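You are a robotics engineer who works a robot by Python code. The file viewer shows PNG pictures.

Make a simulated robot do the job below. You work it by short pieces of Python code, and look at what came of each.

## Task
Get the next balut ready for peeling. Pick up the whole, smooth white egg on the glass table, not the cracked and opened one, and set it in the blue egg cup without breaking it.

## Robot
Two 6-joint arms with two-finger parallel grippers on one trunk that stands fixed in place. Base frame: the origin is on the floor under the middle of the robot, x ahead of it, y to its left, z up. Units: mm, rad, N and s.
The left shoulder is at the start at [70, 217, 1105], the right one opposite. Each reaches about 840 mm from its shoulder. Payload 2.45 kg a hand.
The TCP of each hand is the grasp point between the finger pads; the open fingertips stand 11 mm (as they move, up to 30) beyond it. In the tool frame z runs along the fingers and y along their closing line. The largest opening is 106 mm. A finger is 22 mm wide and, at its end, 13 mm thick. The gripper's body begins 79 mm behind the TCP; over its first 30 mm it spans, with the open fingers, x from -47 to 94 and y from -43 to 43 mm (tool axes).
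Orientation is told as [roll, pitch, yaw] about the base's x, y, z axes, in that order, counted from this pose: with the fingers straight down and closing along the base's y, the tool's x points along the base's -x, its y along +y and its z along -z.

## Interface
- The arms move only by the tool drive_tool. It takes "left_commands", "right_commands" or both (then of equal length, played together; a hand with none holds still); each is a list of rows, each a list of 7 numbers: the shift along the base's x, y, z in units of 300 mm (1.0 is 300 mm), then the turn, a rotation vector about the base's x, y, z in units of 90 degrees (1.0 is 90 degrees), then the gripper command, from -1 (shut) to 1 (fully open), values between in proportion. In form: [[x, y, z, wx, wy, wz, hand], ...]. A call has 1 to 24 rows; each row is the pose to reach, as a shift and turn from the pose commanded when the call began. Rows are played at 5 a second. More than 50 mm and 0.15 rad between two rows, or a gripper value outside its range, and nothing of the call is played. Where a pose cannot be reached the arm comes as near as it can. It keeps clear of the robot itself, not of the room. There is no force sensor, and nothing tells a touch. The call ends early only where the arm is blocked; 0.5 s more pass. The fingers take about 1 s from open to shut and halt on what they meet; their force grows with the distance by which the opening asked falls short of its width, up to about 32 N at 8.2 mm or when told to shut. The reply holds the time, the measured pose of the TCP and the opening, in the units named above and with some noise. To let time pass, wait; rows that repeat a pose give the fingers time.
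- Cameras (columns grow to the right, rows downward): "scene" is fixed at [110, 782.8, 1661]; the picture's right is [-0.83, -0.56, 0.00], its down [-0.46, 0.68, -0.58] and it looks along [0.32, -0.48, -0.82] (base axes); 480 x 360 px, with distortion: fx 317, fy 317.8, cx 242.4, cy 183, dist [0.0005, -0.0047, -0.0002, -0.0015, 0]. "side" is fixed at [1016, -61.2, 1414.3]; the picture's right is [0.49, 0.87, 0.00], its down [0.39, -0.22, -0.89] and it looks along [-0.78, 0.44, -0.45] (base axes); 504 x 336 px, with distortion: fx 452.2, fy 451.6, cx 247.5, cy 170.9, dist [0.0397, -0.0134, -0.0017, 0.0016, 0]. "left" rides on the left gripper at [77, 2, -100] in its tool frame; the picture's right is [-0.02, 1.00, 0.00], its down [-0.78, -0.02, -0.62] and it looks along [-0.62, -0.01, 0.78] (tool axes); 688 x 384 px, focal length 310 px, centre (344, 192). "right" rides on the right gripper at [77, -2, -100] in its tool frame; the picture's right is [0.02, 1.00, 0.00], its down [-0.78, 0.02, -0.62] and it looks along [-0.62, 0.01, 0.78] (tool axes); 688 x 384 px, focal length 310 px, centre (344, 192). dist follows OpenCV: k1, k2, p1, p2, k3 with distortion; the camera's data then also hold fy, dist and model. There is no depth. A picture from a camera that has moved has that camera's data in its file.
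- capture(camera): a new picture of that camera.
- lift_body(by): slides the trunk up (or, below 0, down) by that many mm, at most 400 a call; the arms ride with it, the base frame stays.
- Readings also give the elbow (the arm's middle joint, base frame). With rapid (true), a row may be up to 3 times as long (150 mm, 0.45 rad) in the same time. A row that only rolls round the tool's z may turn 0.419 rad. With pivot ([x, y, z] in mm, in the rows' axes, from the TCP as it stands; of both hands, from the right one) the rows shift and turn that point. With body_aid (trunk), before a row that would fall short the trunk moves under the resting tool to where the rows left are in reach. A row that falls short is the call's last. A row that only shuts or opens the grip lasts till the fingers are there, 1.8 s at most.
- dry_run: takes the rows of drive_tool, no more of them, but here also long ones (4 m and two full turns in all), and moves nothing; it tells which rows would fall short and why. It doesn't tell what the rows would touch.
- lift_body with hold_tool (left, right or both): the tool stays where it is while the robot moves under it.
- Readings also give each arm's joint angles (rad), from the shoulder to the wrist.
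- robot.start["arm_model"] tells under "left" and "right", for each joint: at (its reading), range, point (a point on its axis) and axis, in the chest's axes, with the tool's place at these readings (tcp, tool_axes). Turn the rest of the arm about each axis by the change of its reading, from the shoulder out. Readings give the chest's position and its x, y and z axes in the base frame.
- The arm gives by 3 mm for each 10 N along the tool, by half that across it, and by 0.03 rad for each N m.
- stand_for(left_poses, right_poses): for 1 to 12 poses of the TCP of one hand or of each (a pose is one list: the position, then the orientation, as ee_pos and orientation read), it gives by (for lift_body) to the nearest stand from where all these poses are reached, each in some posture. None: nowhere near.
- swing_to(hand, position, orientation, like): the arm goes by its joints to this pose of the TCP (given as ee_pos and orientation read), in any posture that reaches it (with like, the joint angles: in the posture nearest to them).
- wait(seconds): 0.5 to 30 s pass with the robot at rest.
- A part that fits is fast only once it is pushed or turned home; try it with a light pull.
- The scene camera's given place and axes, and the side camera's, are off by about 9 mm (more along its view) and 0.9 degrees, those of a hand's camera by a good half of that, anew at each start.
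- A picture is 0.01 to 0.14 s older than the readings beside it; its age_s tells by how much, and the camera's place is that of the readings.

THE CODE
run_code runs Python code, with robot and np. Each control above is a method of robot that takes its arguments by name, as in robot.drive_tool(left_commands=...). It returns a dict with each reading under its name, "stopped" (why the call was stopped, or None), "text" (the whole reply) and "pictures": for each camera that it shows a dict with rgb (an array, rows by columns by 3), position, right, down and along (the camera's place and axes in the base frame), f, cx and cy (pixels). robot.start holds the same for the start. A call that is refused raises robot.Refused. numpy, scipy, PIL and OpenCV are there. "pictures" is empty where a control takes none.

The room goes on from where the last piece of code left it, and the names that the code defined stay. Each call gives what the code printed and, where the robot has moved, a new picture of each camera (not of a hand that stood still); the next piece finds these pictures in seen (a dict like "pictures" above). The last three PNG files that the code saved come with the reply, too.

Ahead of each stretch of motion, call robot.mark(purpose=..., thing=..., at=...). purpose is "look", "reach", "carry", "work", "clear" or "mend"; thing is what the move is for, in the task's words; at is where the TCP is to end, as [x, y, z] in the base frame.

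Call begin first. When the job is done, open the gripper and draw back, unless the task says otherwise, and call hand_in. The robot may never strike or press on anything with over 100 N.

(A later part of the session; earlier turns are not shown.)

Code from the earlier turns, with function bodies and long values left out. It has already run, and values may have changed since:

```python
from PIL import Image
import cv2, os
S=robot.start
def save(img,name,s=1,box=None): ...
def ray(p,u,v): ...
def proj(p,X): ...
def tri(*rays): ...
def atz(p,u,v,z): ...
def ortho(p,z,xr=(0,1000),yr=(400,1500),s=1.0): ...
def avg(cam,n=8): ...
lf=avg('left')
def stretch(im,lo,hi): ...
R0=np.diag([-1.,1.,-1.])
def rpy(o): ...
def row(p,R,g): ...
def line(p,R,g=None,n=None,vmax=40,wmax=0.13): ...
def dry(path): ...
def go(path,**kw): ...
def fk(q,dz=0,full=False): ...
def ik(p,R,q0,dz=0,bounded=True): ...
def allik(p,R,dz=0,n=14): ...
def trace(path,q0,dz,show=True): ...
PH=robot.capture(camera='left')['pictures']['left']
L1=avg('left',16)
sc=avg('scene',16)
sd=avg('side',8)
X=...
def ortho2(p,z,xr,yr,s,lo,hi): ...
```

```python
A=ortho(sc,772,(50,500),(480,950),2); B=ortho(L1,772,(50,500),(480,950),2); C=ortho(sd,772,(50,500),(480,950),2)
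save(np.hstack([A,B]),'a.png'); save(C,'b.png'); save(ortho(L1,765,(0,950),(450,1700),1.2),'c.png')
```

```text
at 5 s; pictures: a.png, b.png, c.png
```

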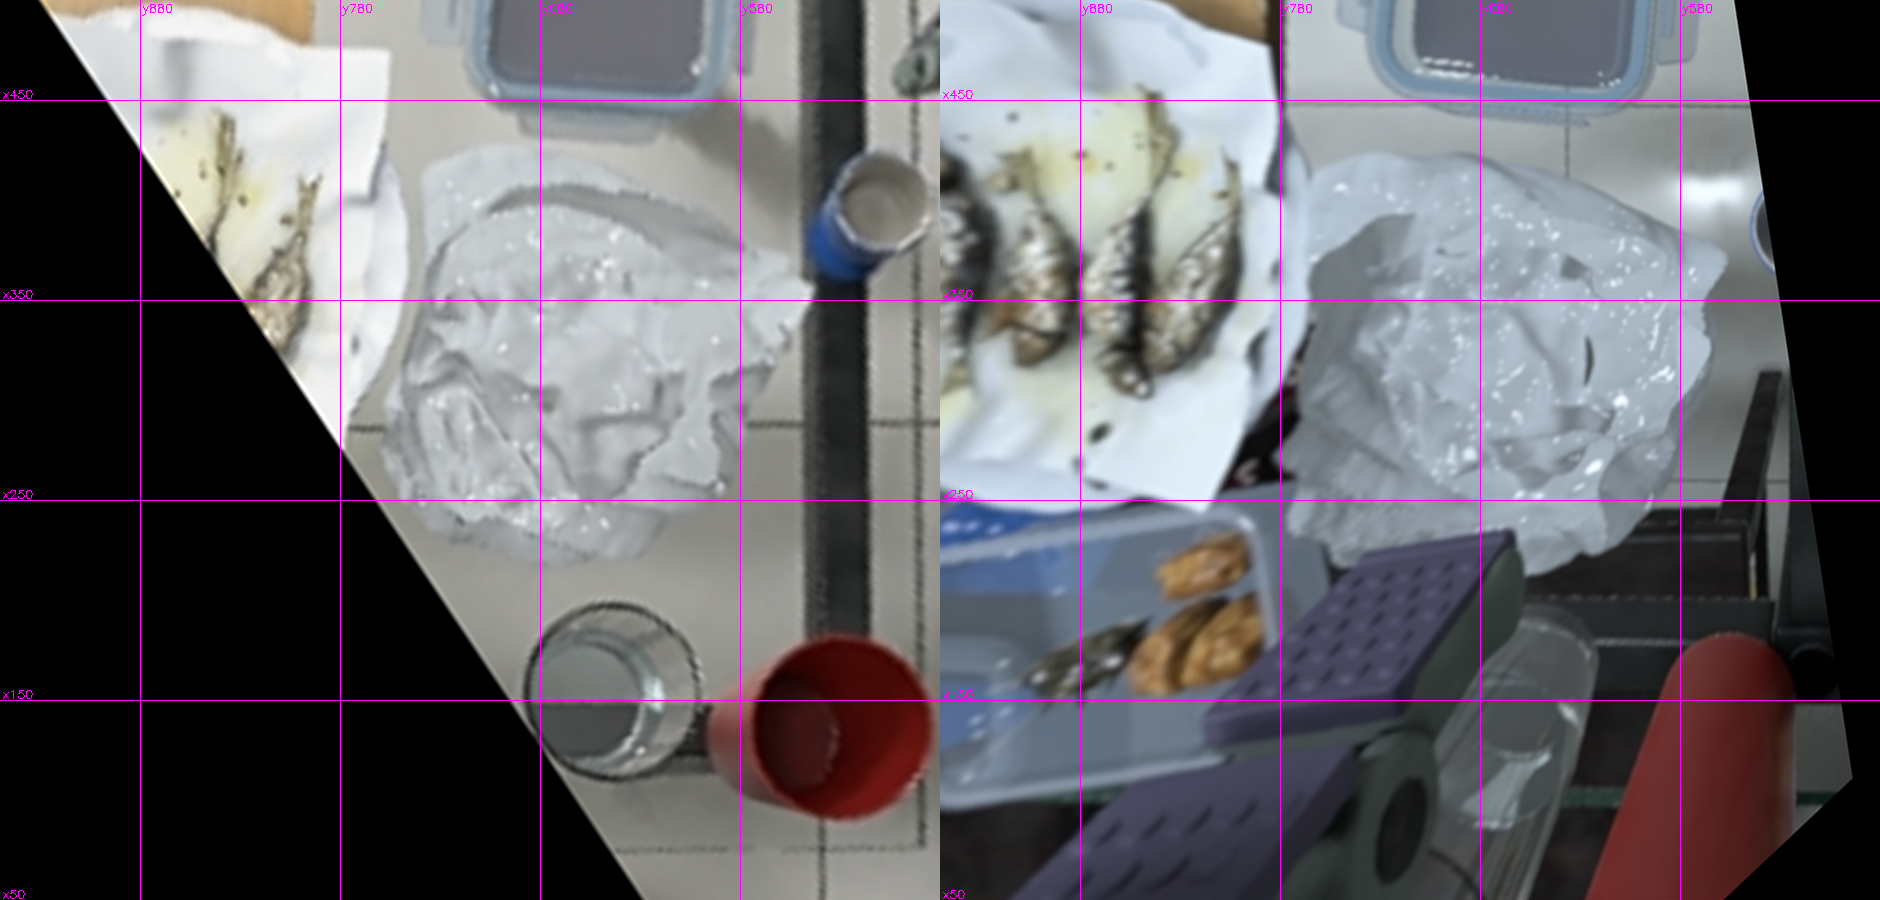

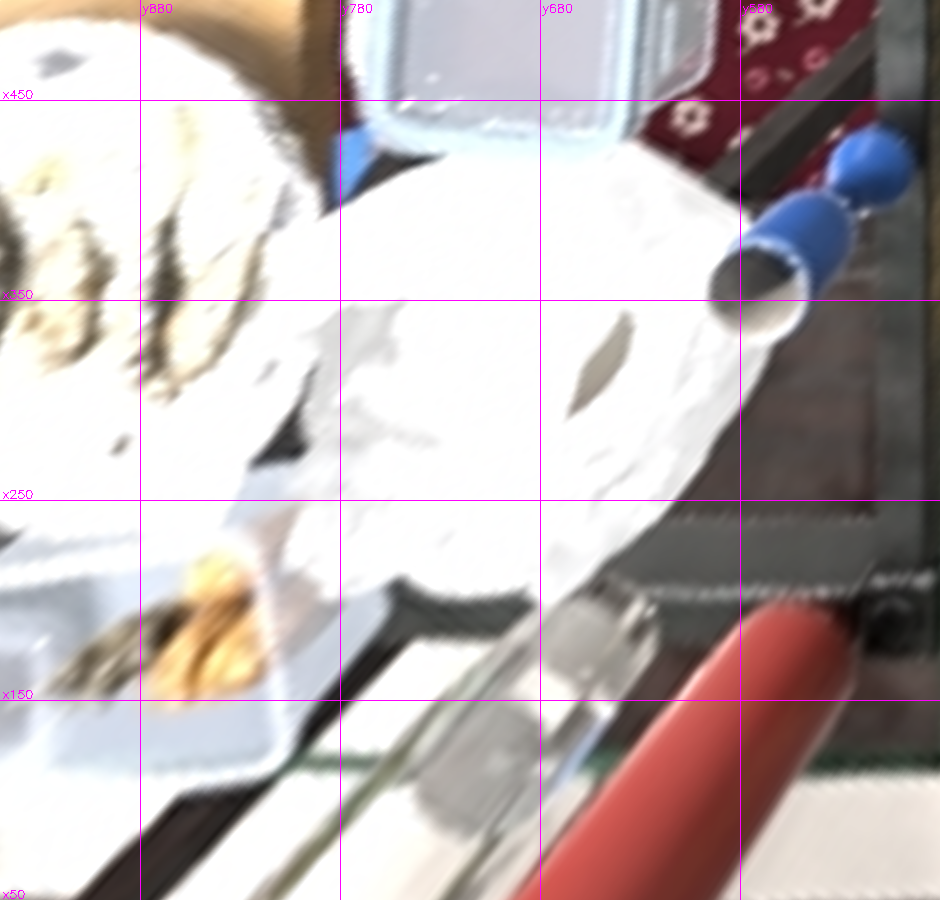

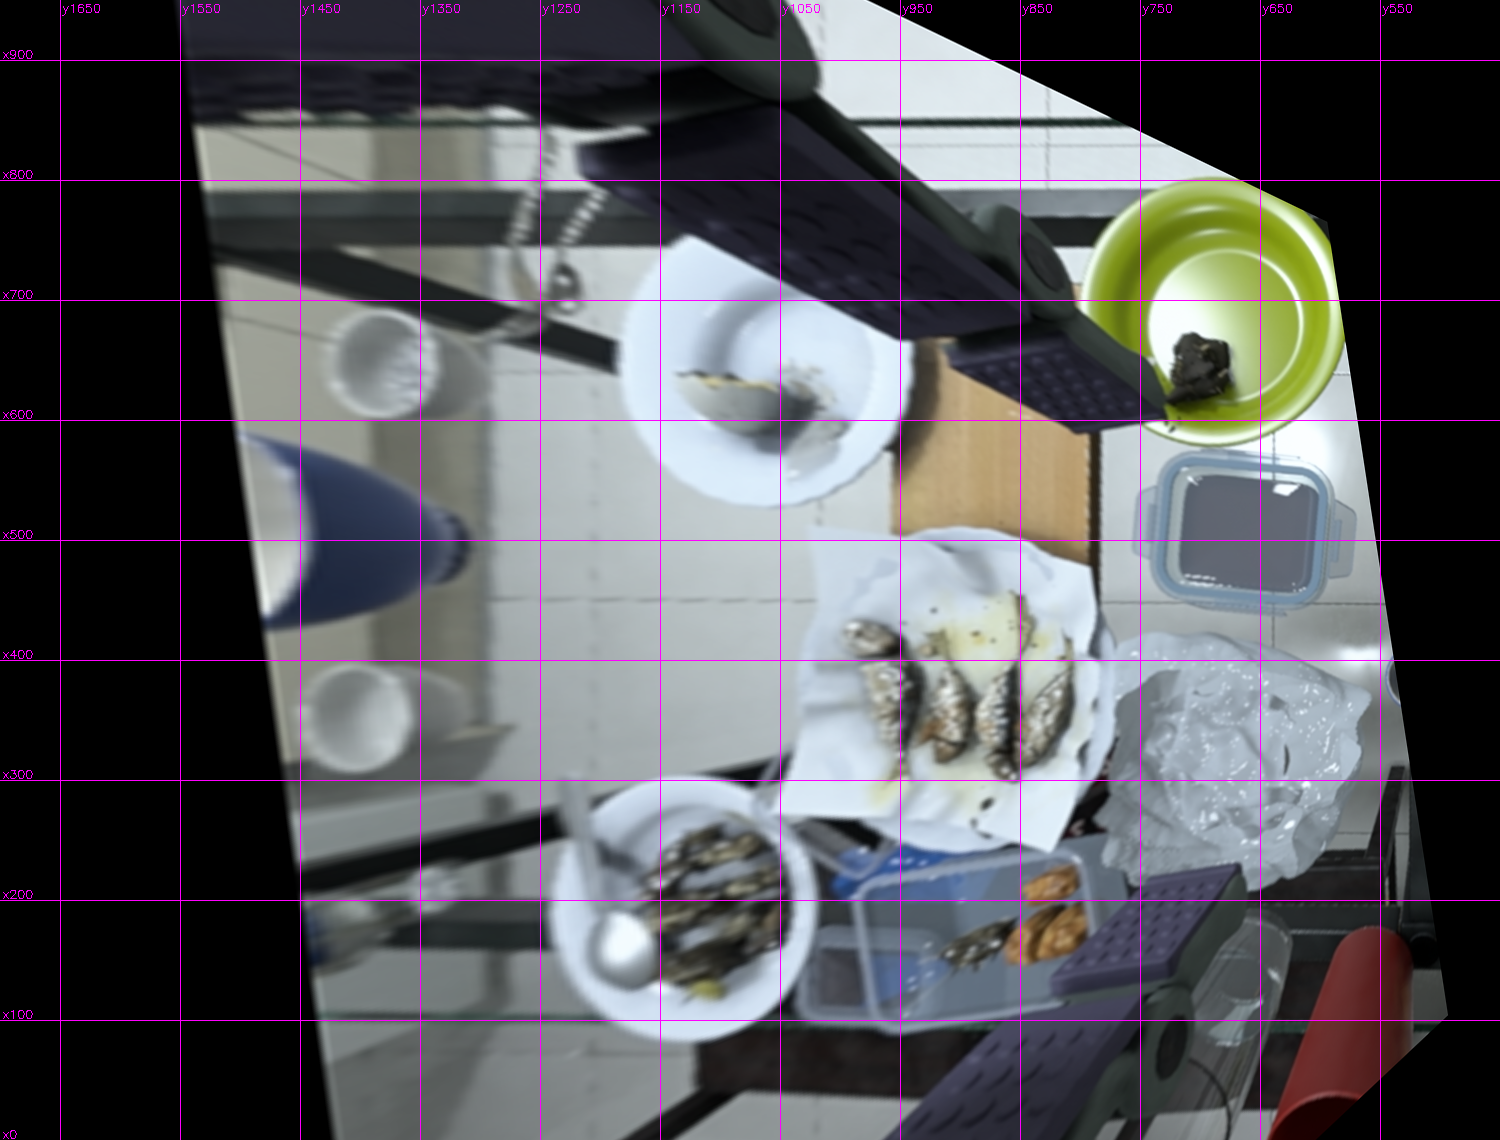

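```python
path=line([365,565,885],rpy([0,0,np.radians(115)]))
dry(path)
robot.mark(purpose="look",thing="whole white egg",at=[365,565,885])
r=go(path)
L2=avg('left',10)
save(L2['rgb'][::-1,::-1].copy(),'a.png',2.5)
save(stretch(L2['rgb'],60,225),'b.png',5,(200,50,500,300))
```

```text
every row is in reach
clock: 7.5
left_ee_pos: [368.2, 567.5, 884.7]
left_orientation: [0.001, -0.002, 2.006]
left_grip_width: 106.1
left_joint angles: [-0.379, 1.349, 0.0, 1.482, 1.381, -1.173, 1.913]
left_elbow: [72.3, 506.4, 1233.3]
right_ee_pos: [607.0, 4.8, 1320.0]
right_orientation: [-0.002, 0.003, -0.001]
right_grip_width: 105.9
right_joint angles: [1.936, -0.361, 0.0, 0.089, 0.138, -2.0, 0.396]
right_elbow: [317.0, -111.6, 1434.2]
left joints allow a turn about the tool's z of: [4.887, -1.047]
trunk travel left (down, up): [-777.0, 163.0]
chest position: [3.8, 2.4, 1304.7]
chest axes: [[1.0, 0.0, -0.0029], [0.0, 1.0, -0.0021], [0.0029, 0.0021, 1.0]]
at 7 s; pictures: scene, left, side, a.png, b.png
```

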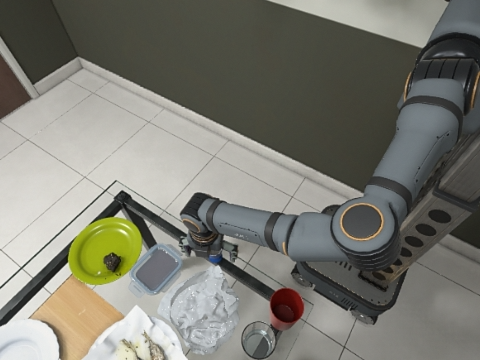

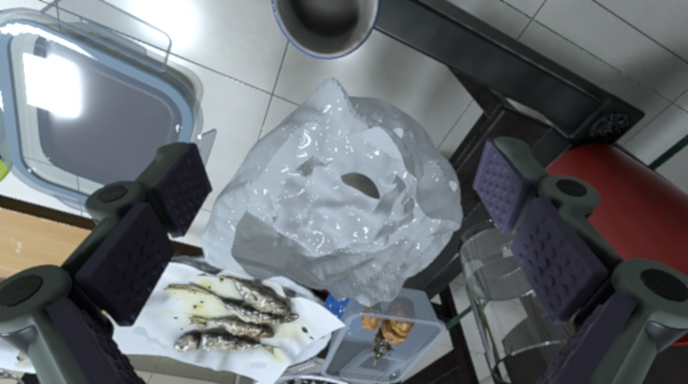

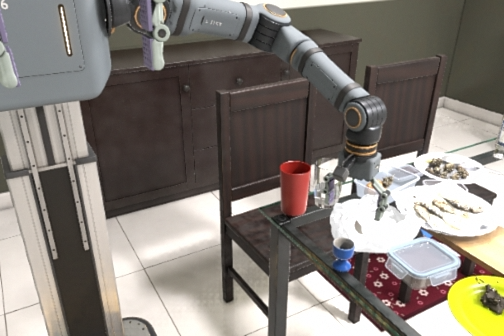

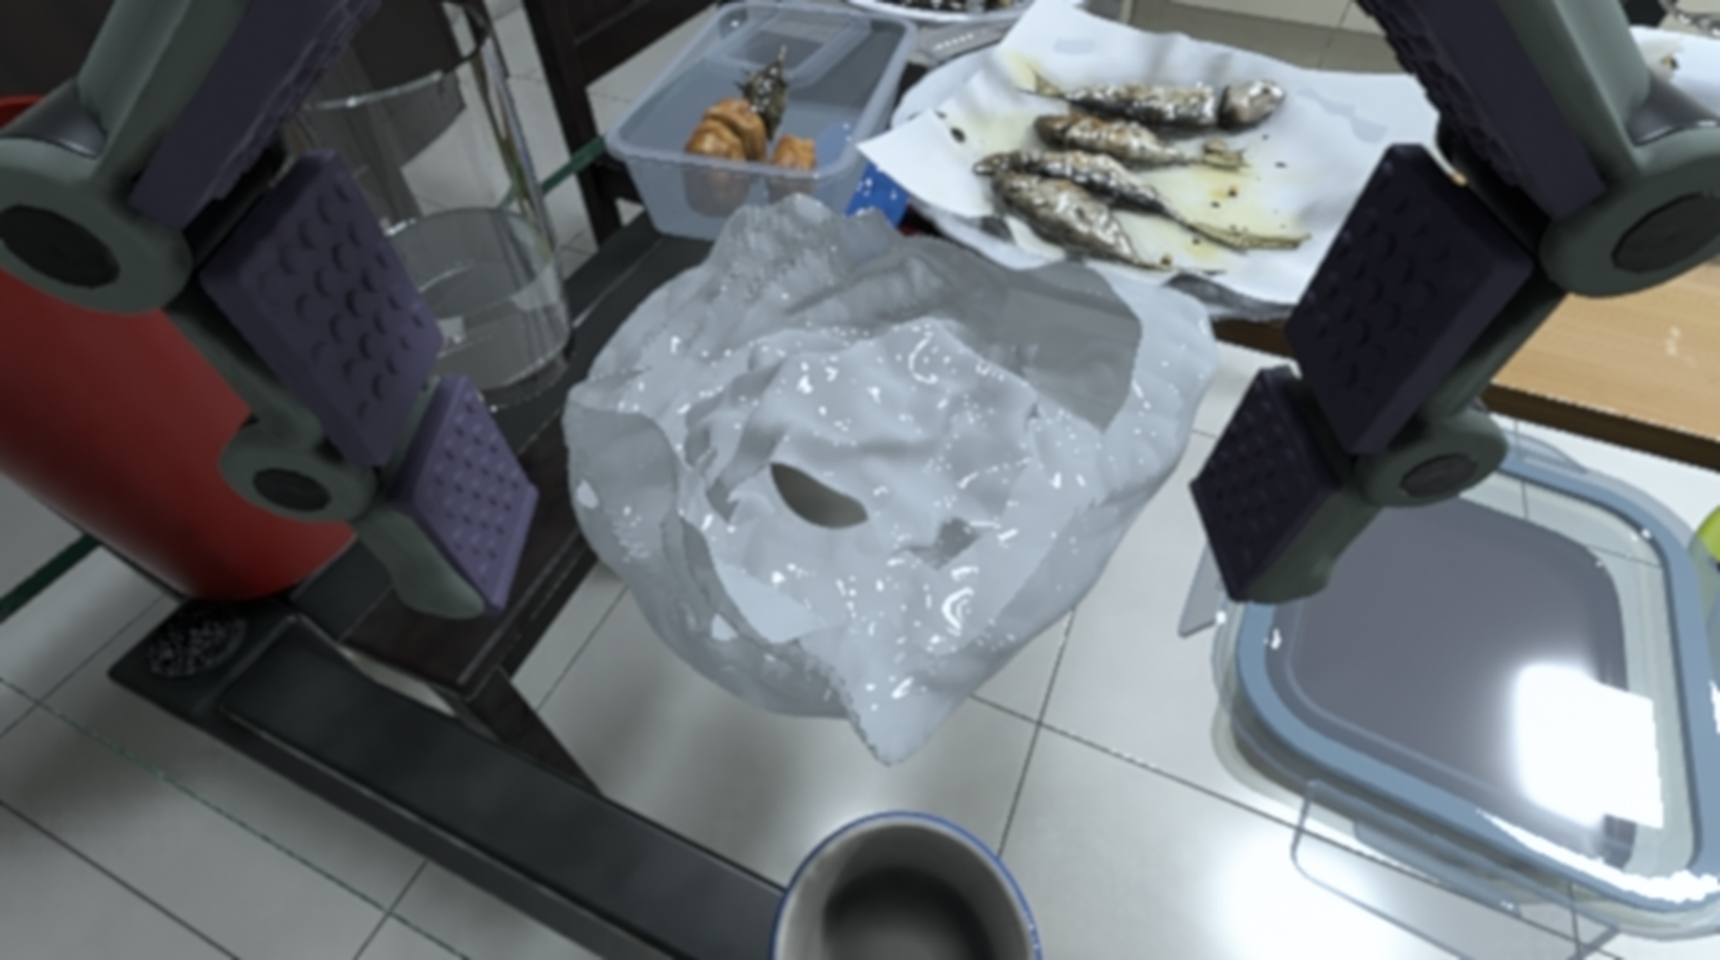

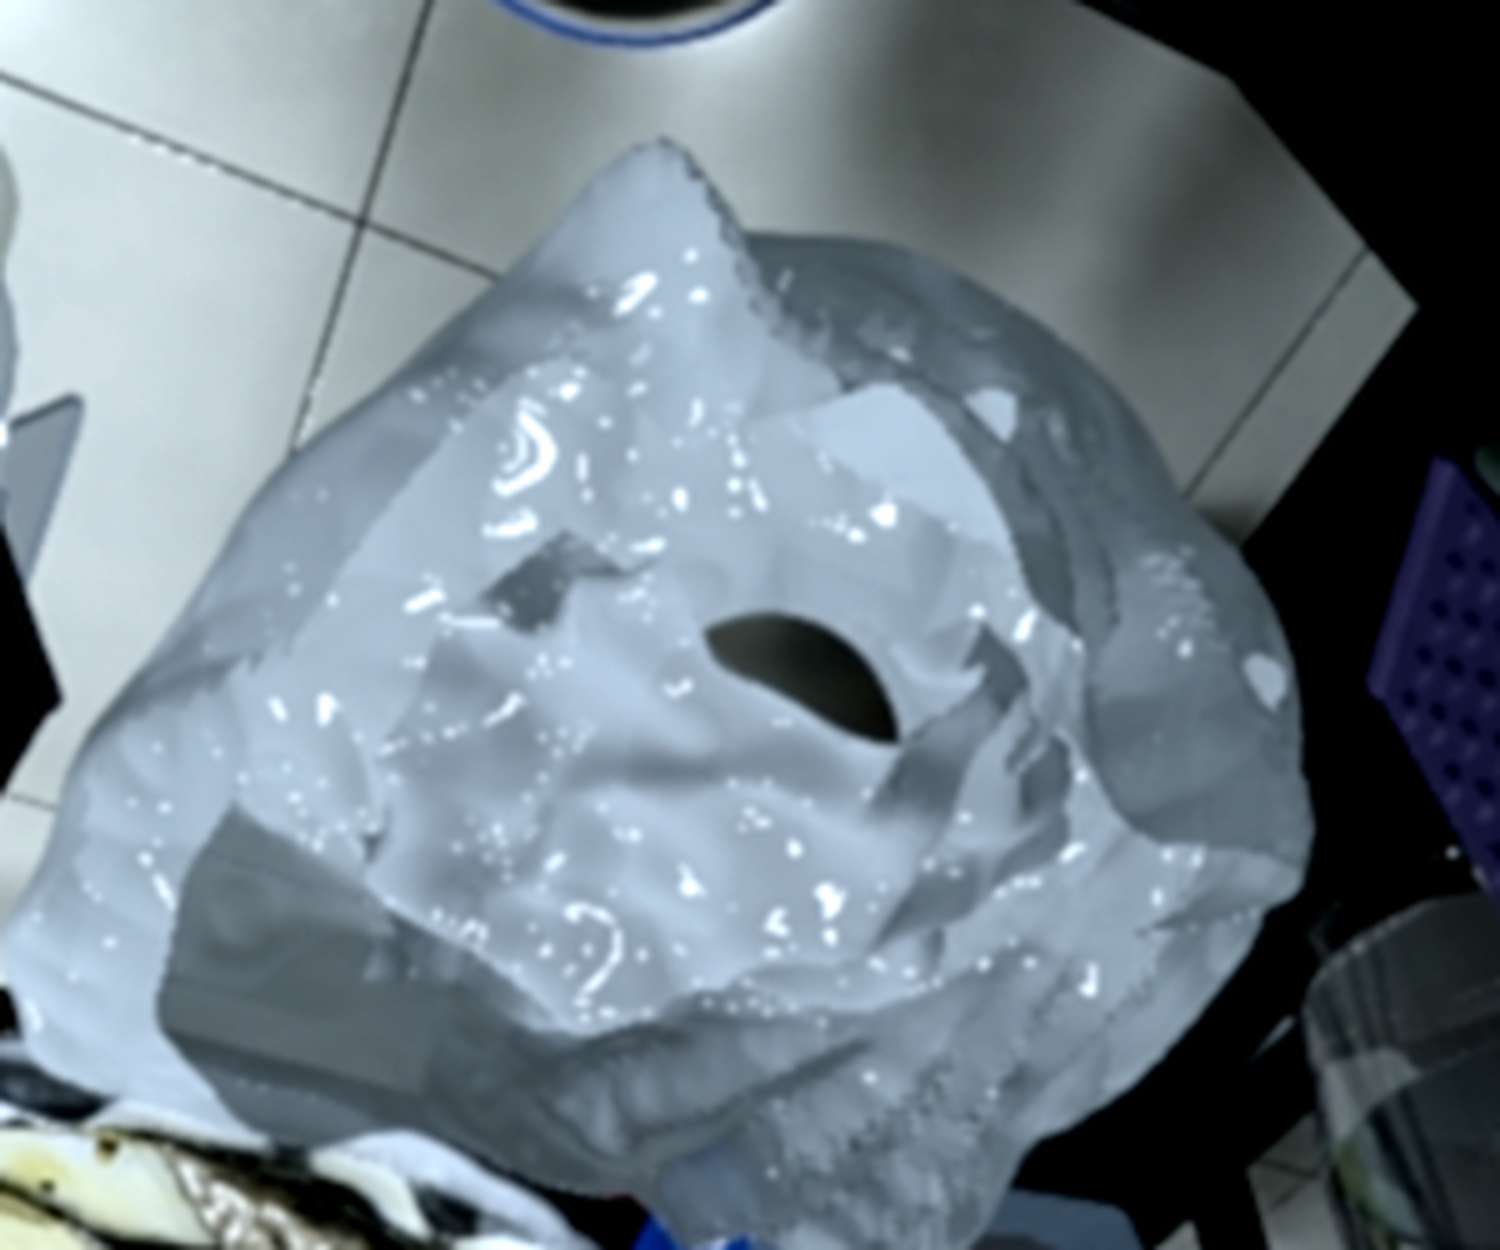

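```python
L2=avg('left',24); sd2=avg('side',8); sc2=avg('scene',8)
save(stretch(L2['rgb'],30,150),'a.png',16,(325,155,400,215))
g=L2['rgb'].astype(np.float32).mean(2)
hp=g-cv2.GaussianBlur(g,(0,0),6)
hp=np.clip(128+hp*7,0,255).astype(np.uint8)
save(hp[::-1,::-1].copy(),'b.png',6,(688-475,384-315,688-195,384-65))
save(stretch(L2['rgb'],125,205)[::-1,::-1].copy(),'c.png',6,(688-475,384-315,688-195,384-65))
```

```text
at 7 s; pictures: a.png, b.png, c.png
```

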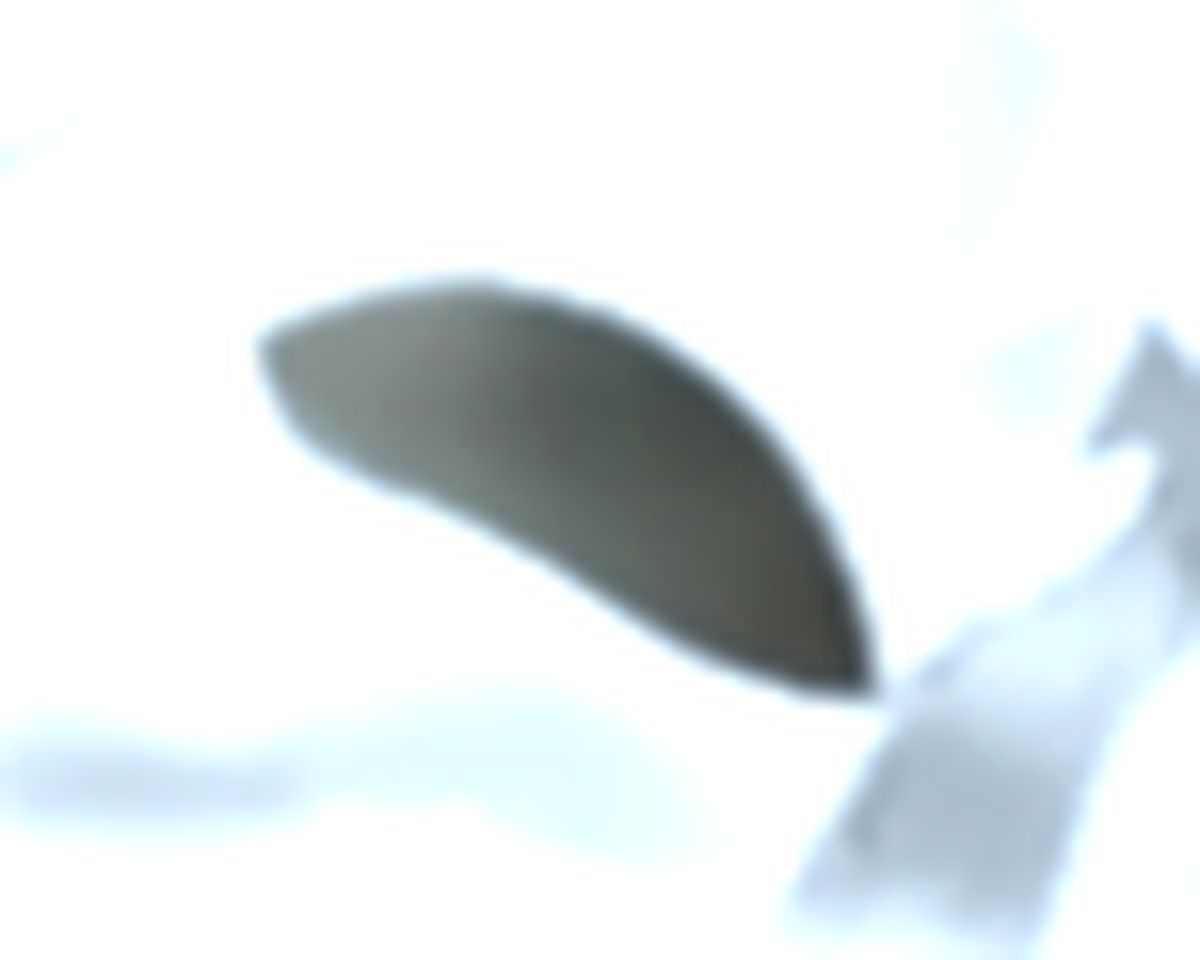

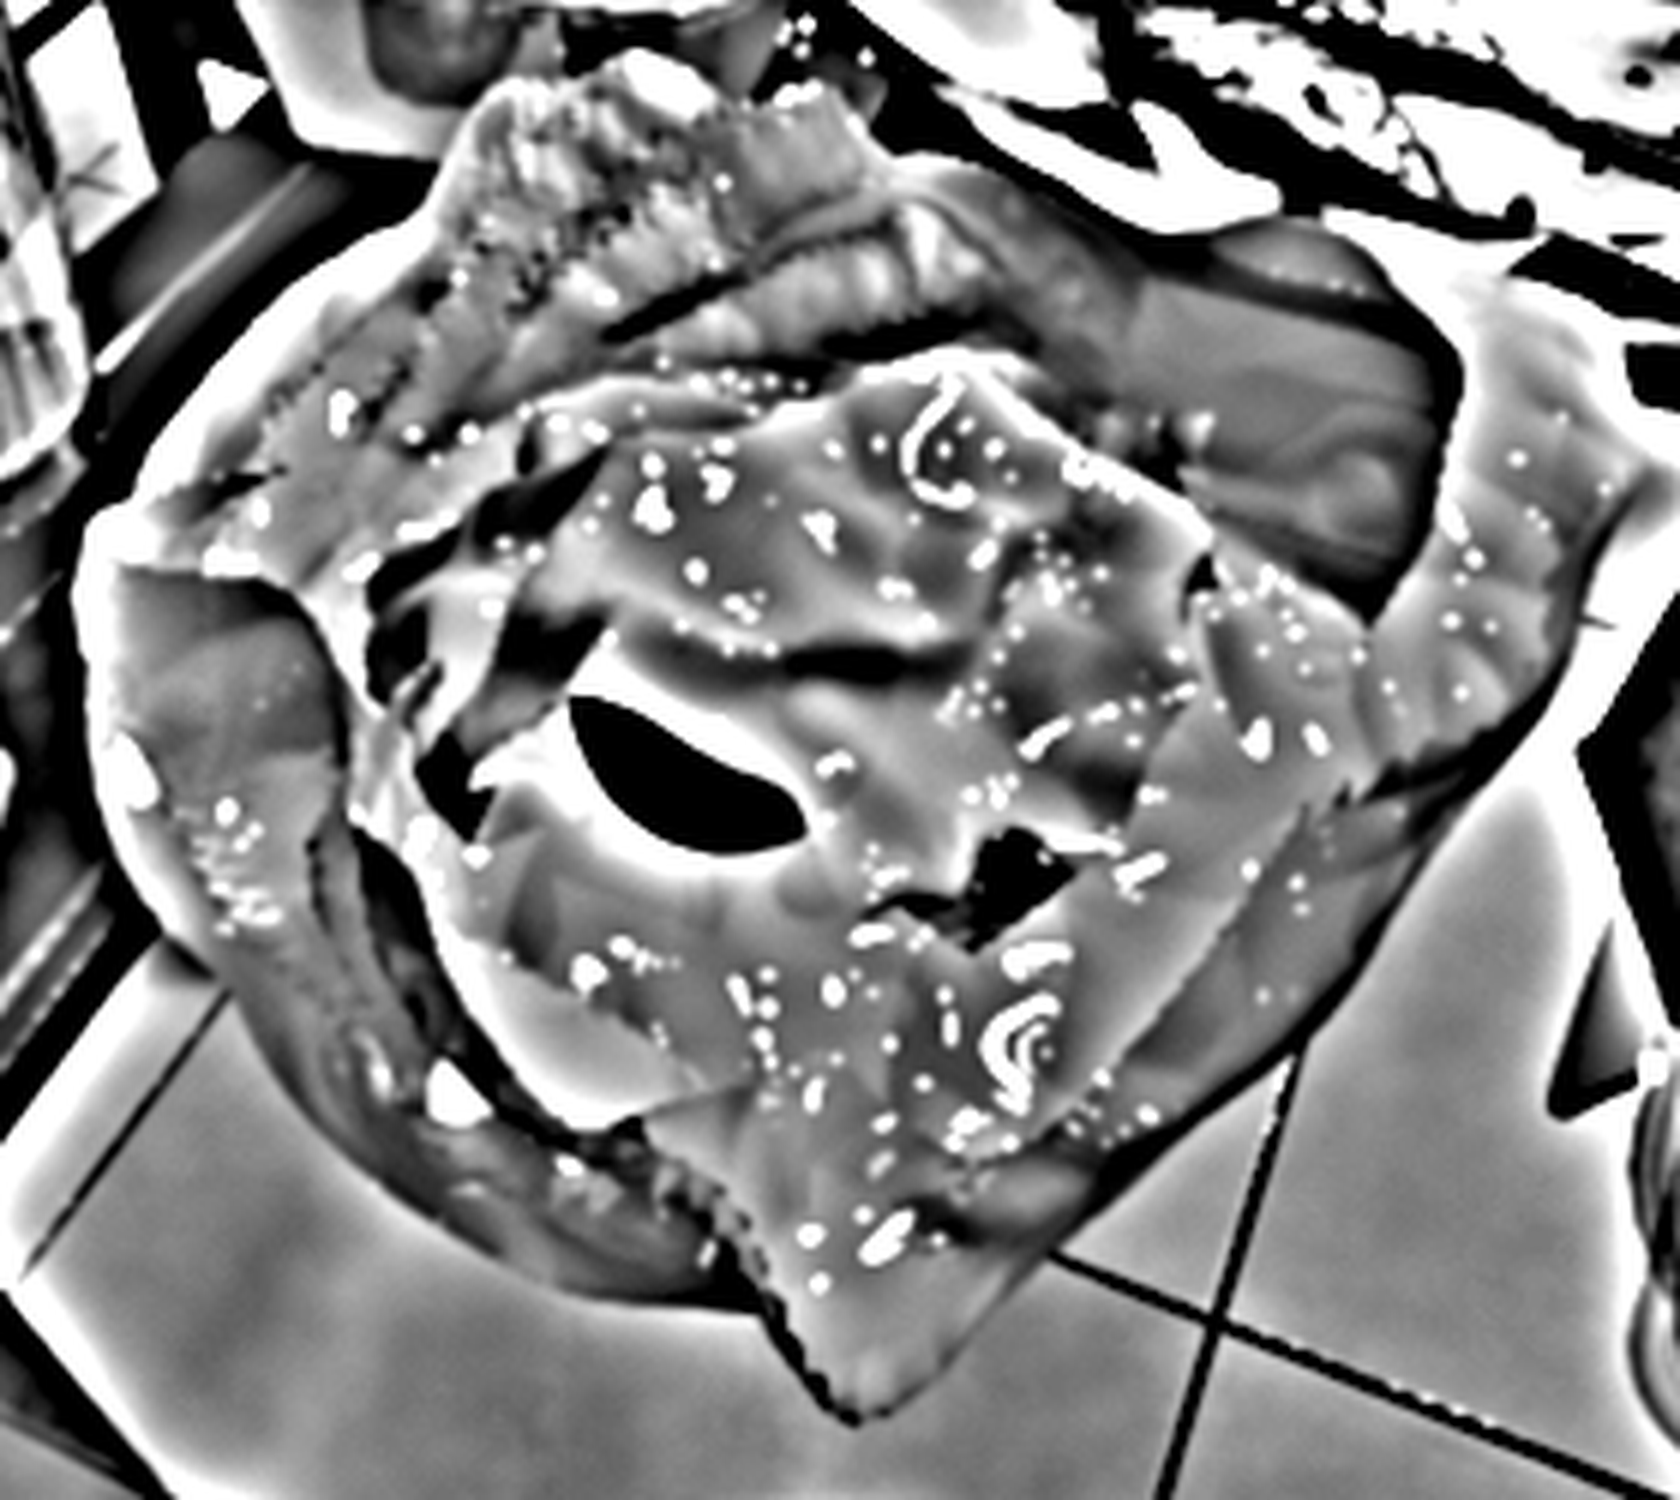

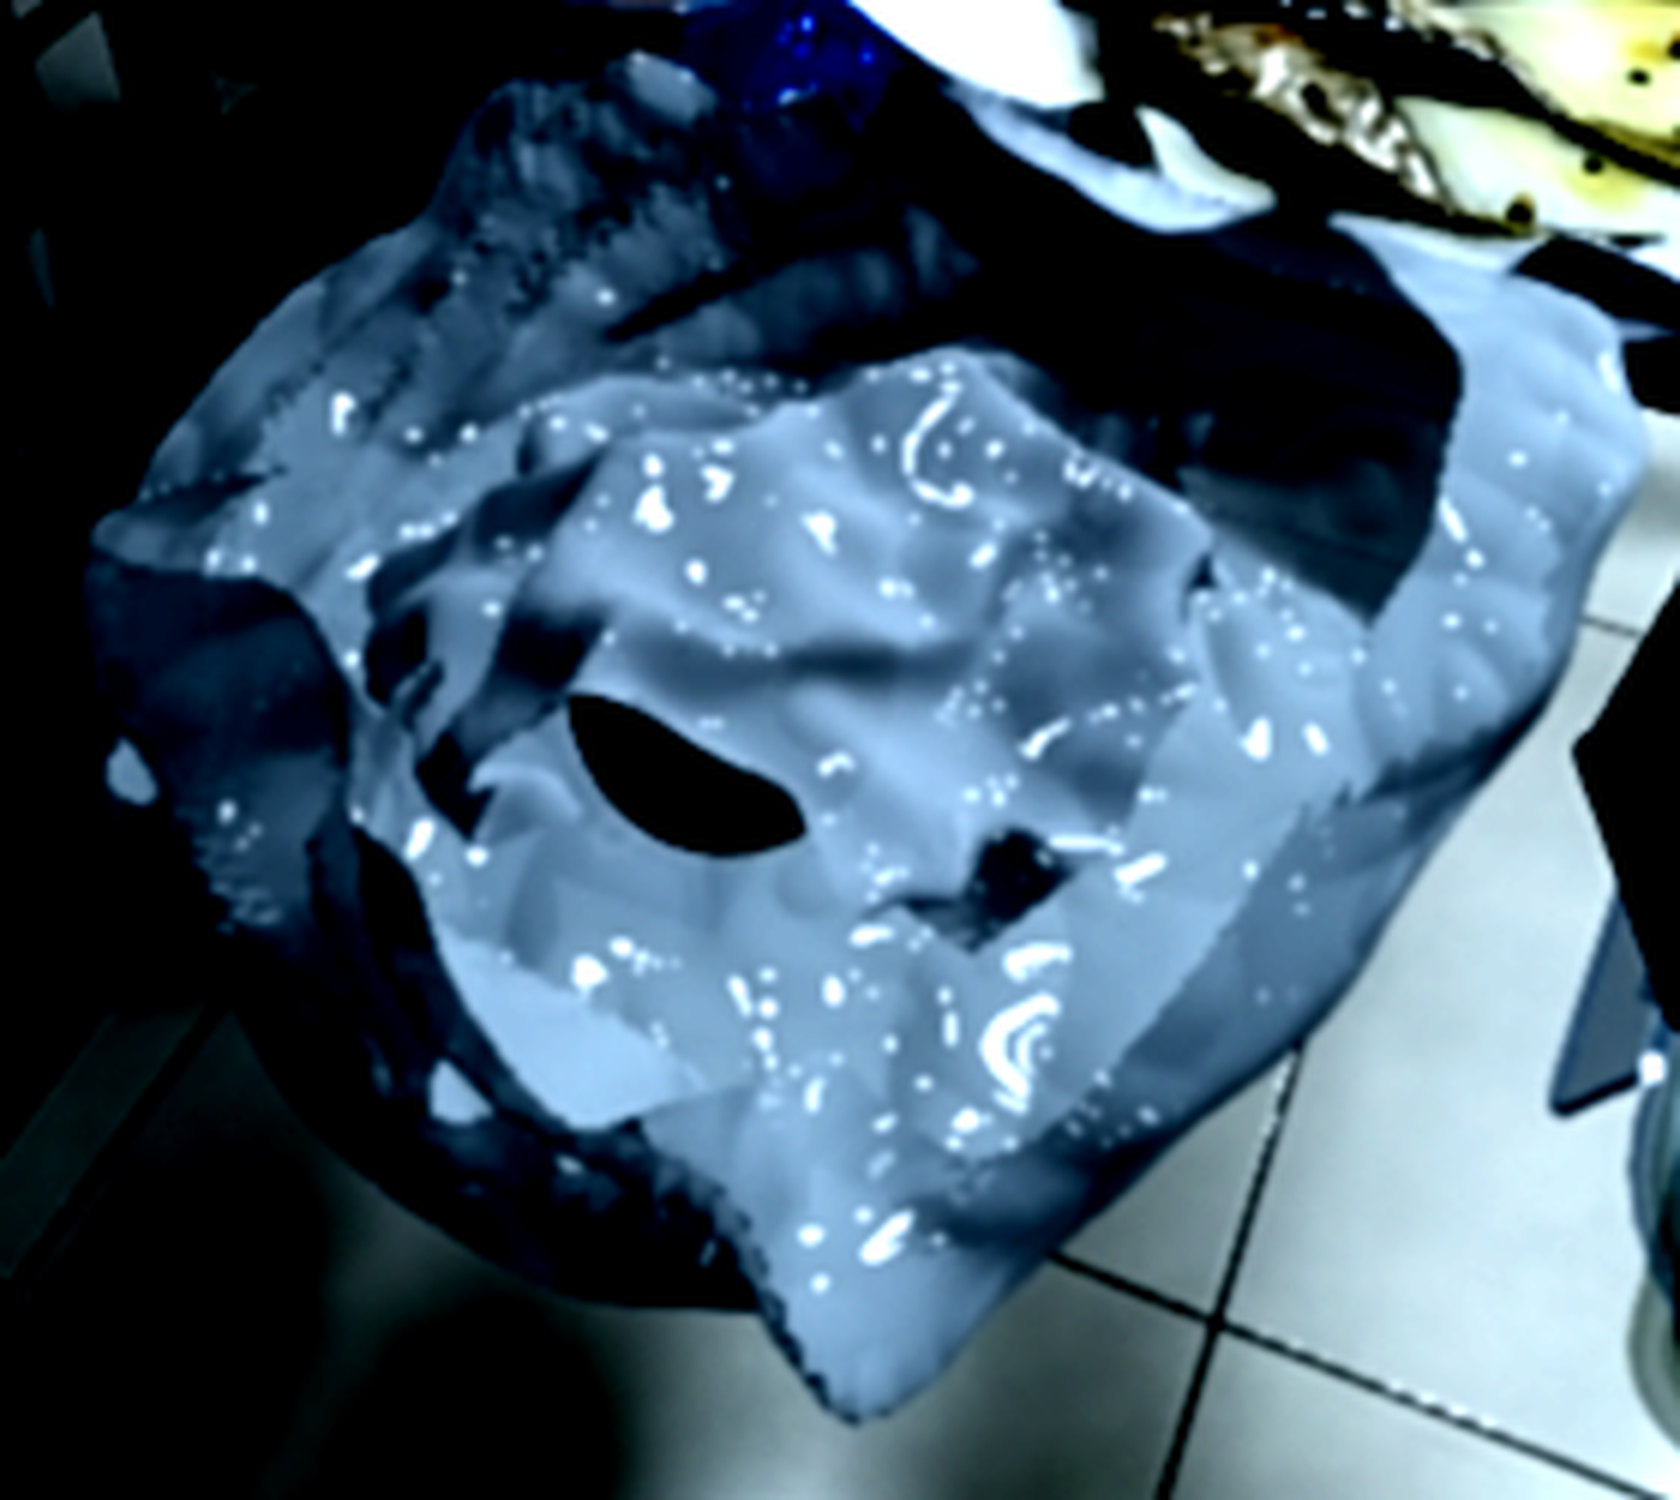

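```python
F={'A':((423.1,99.8),(341.2,176.5)),'B':((443.2,103.4),(379.8,198.3)),'dark2':((392.5,102),(305,169)),'spot':((373.8,150),(274,219.6)),'tip':((406,27),(332.4,78)),'corner':((357.5,156),(247.4,210.6)),'band':((458.8,92.5),(397,175)),'bandend':((335+905/8,20+775/8),(200+872/5,50+810/5)),'band2end':((335+935/8,20+980/8),(200+875/5,50+945/5))}
for k,(a,b) in F.items(): print(k,tri(ray(L1,*a),ray(L2,*b)))
def sample(p,img,X,Y,Z):
    P=np.stack([X.ravel(),Y.ravel(),Z.ravel()],1)-p['position']
    c=np.stack([P@p['right'],P@p['down'],P@p['along']],1)
    u=c[:,0]/c[:,2]*p['f']+p['cx']; v=c[:,1]/c[:,2]*p.get('fy',p['f'])+p['cy']
    return cv2.remap(img,u.reshape(X.shape).astype(np.float32),v.reshape(X.shape).astype(np.float32),cv2.INTER_LINEAR)
def despec(rgb):
    g=rgb.astype(np.float32).mean(2)
    o=cv2.morphologyEx(g,cv2.MORPH_OPEN,cv2.getStructuringElement(cv2.MORPH_ELLIPSE,(7,7)))
    return o
g1=despec(L1['rgb']); g2=despec(L2['rgb'])
# depth in L2 frame
uu,vv=np.meshgrid(np.arange(195,475),np.arange(65,315))
D=((uu-344)/310.5)[...,None]*L2['right']+((vv-192)/310.5)[...,None]*L2['down']+L2['along']
ref=cv2.GaussianBlur(g2,(0,0),1.0)[65:315,195:475]
zs=np.arange(740,850,2.); cost=[]
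def ncc(a,b,s=7):
    G=lambda x:cv2.GaussianBlur(x,(0,0),s)
    ma,mb=G(a),G(b); return (G(a*b)-ma*mb)/np.sqrt((G(a*a)-ma*ma+2)*(G(b*b)-mb*mb+2))
for z in zs:
    t=(z-L2['position'][2])/D[...,2]; P=L2['position']+D*t[...,None]
    w=sample(L1,g1,P[...,0],P[...,1],P[...,2])
    cost.append(ncc(np.clip(ref,110,210).astype(np.float64),np.clip(w,110,210).astype(np.float64)))
cost=np.array(cost); zb=zs[cost.argmax(0)]; cb=cost.max(0)
col=cv2.applyColorMap(((zb-740)/110*255).astype(np.uint8),cv2.COLORMAP_JET)[...,::-1].copy(); col[cb<0.6]=0
vis=(0.5*col+0.5*stretch(L2['rgb'],100,210)[65:315,195:475]).astype(np.uint8)[::-1,::-1]
vis=np.ascontiguousarray(cv2.resize(vis,None,fx=5,fy=5))
for r_ in range(8,250,14):
    for c_ in range(8,280,14):
        if cb[249-r_,279-c_]>0.6: cv2.putText(vis,'%d'%zb[249-r_,279-c_],(c_*5-15,r_*5+5),0,0.5,(0,0,0),1)
save(vis,'a.png')
```

```text
A (array([347.1 , 613.27, 808.9 ]), [3.7, 3.7])
B (array([324.27, 610.69, 820.08]), [1.5, 1.5])
dark2 (array([372.58, 625.3 , 796.5 ]), [1.6, 1.6])
spot (array([378.56, 690.43, 789.49]), [1.6, 1.6])
tip (array([382.38, 549.32, 820.22]), [1.1, 1.1])
corner (array([398.36, 708.23, 773.95]), [6.1, 6.1])
band (array([301.62, 609.44, 783.97]), [2.5, 2.5])
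bandend (array([317.64, 624.25, 819.26]), [2.0, 2.0])
band2end (array([299.55, 656.18, 811.47]), [2.3, 2.3])
at 7 s; pictures: a.png
```

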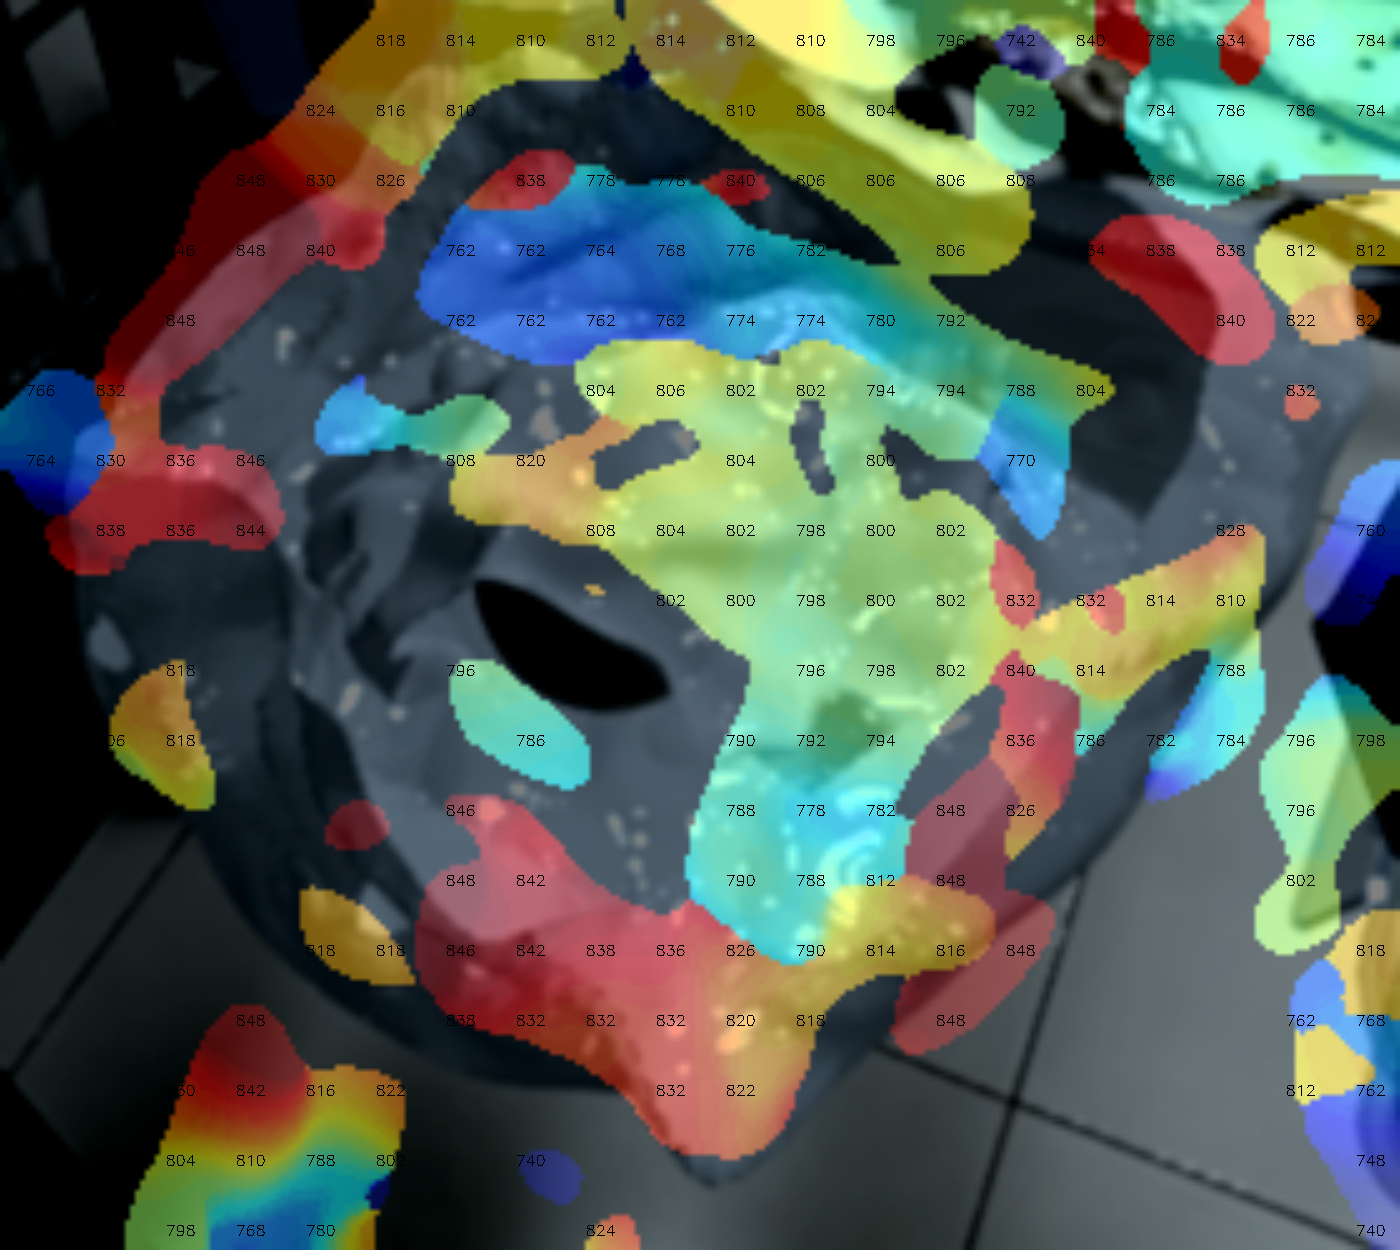

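```python
def zoomgrid(p,box,s,name=None,lo=0,hi=255,step=10,pts=None):
    im=Image.fromarray(stretch(p['rgb'],lo,hi)).crop(box); im=np.array(im.resize((im.width*s,im.height*s),Image.BICUBIC))
    for u in range((box[0]//step+1)*step,box[2],step):
        x=int((u-box[0]+0.5)*s); cv2.line(im,(x,0),(x,8),(255,0,255),1); cv2.putText(im,str(u),(x-12,20),0,0.4,(255,0,255),1)
    for v in range((box[1]//step+1)*step,box[3],step):
        y=int((v-box[1]+0.5)*s); cv2.line(im,(0,y),(8,y),(255,0,255),1); cv2.putText(im,str(v),(10,y+4),0,0.4,(255,0,255),1)
    if pts is not None:
        for u,v in pts: cv2.circle(im,(int((u-box[0]+0.5)*s),int((v-box[1]+0.5)*s)),2,(255,0,0),-1)
    if name: Image.fromarray(im).save(name)
    return im
def toolpose(r): return np.array(r['left_ee_pos'],float), rpy(r['left_orientation']).as_matrix()@R0
tp,tR=toolpose(S)
cor=np.array([[sx*11,sy*53,11] for sx in(-1,1) for sy in (-1,1)]+[[0,0,0]],float)
uv=proj(lf,tp+cor@tR.T); print(uv)
A=zoomgrid(lf,(140,130,230,250),8,lo=0,hi=160,pts=uv); B=zoomgrid(lf,(460,130,550,250),8,lo=0,hi=160,pts=uv)
save(np.hstack([A,B]),'a.png')
save(PH['rgb'],'b.png',4,(340,0,688,240))
save(L1['rgb'],'c.png',2.5)
```

```text
[[225.12 193.79]
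 [458.15 190.26]
 [211.38 152.25]
 [469.37 147.88]
 [340.11 187.64]]
at 7 s; pictures: a.png, b.png, c.png
```

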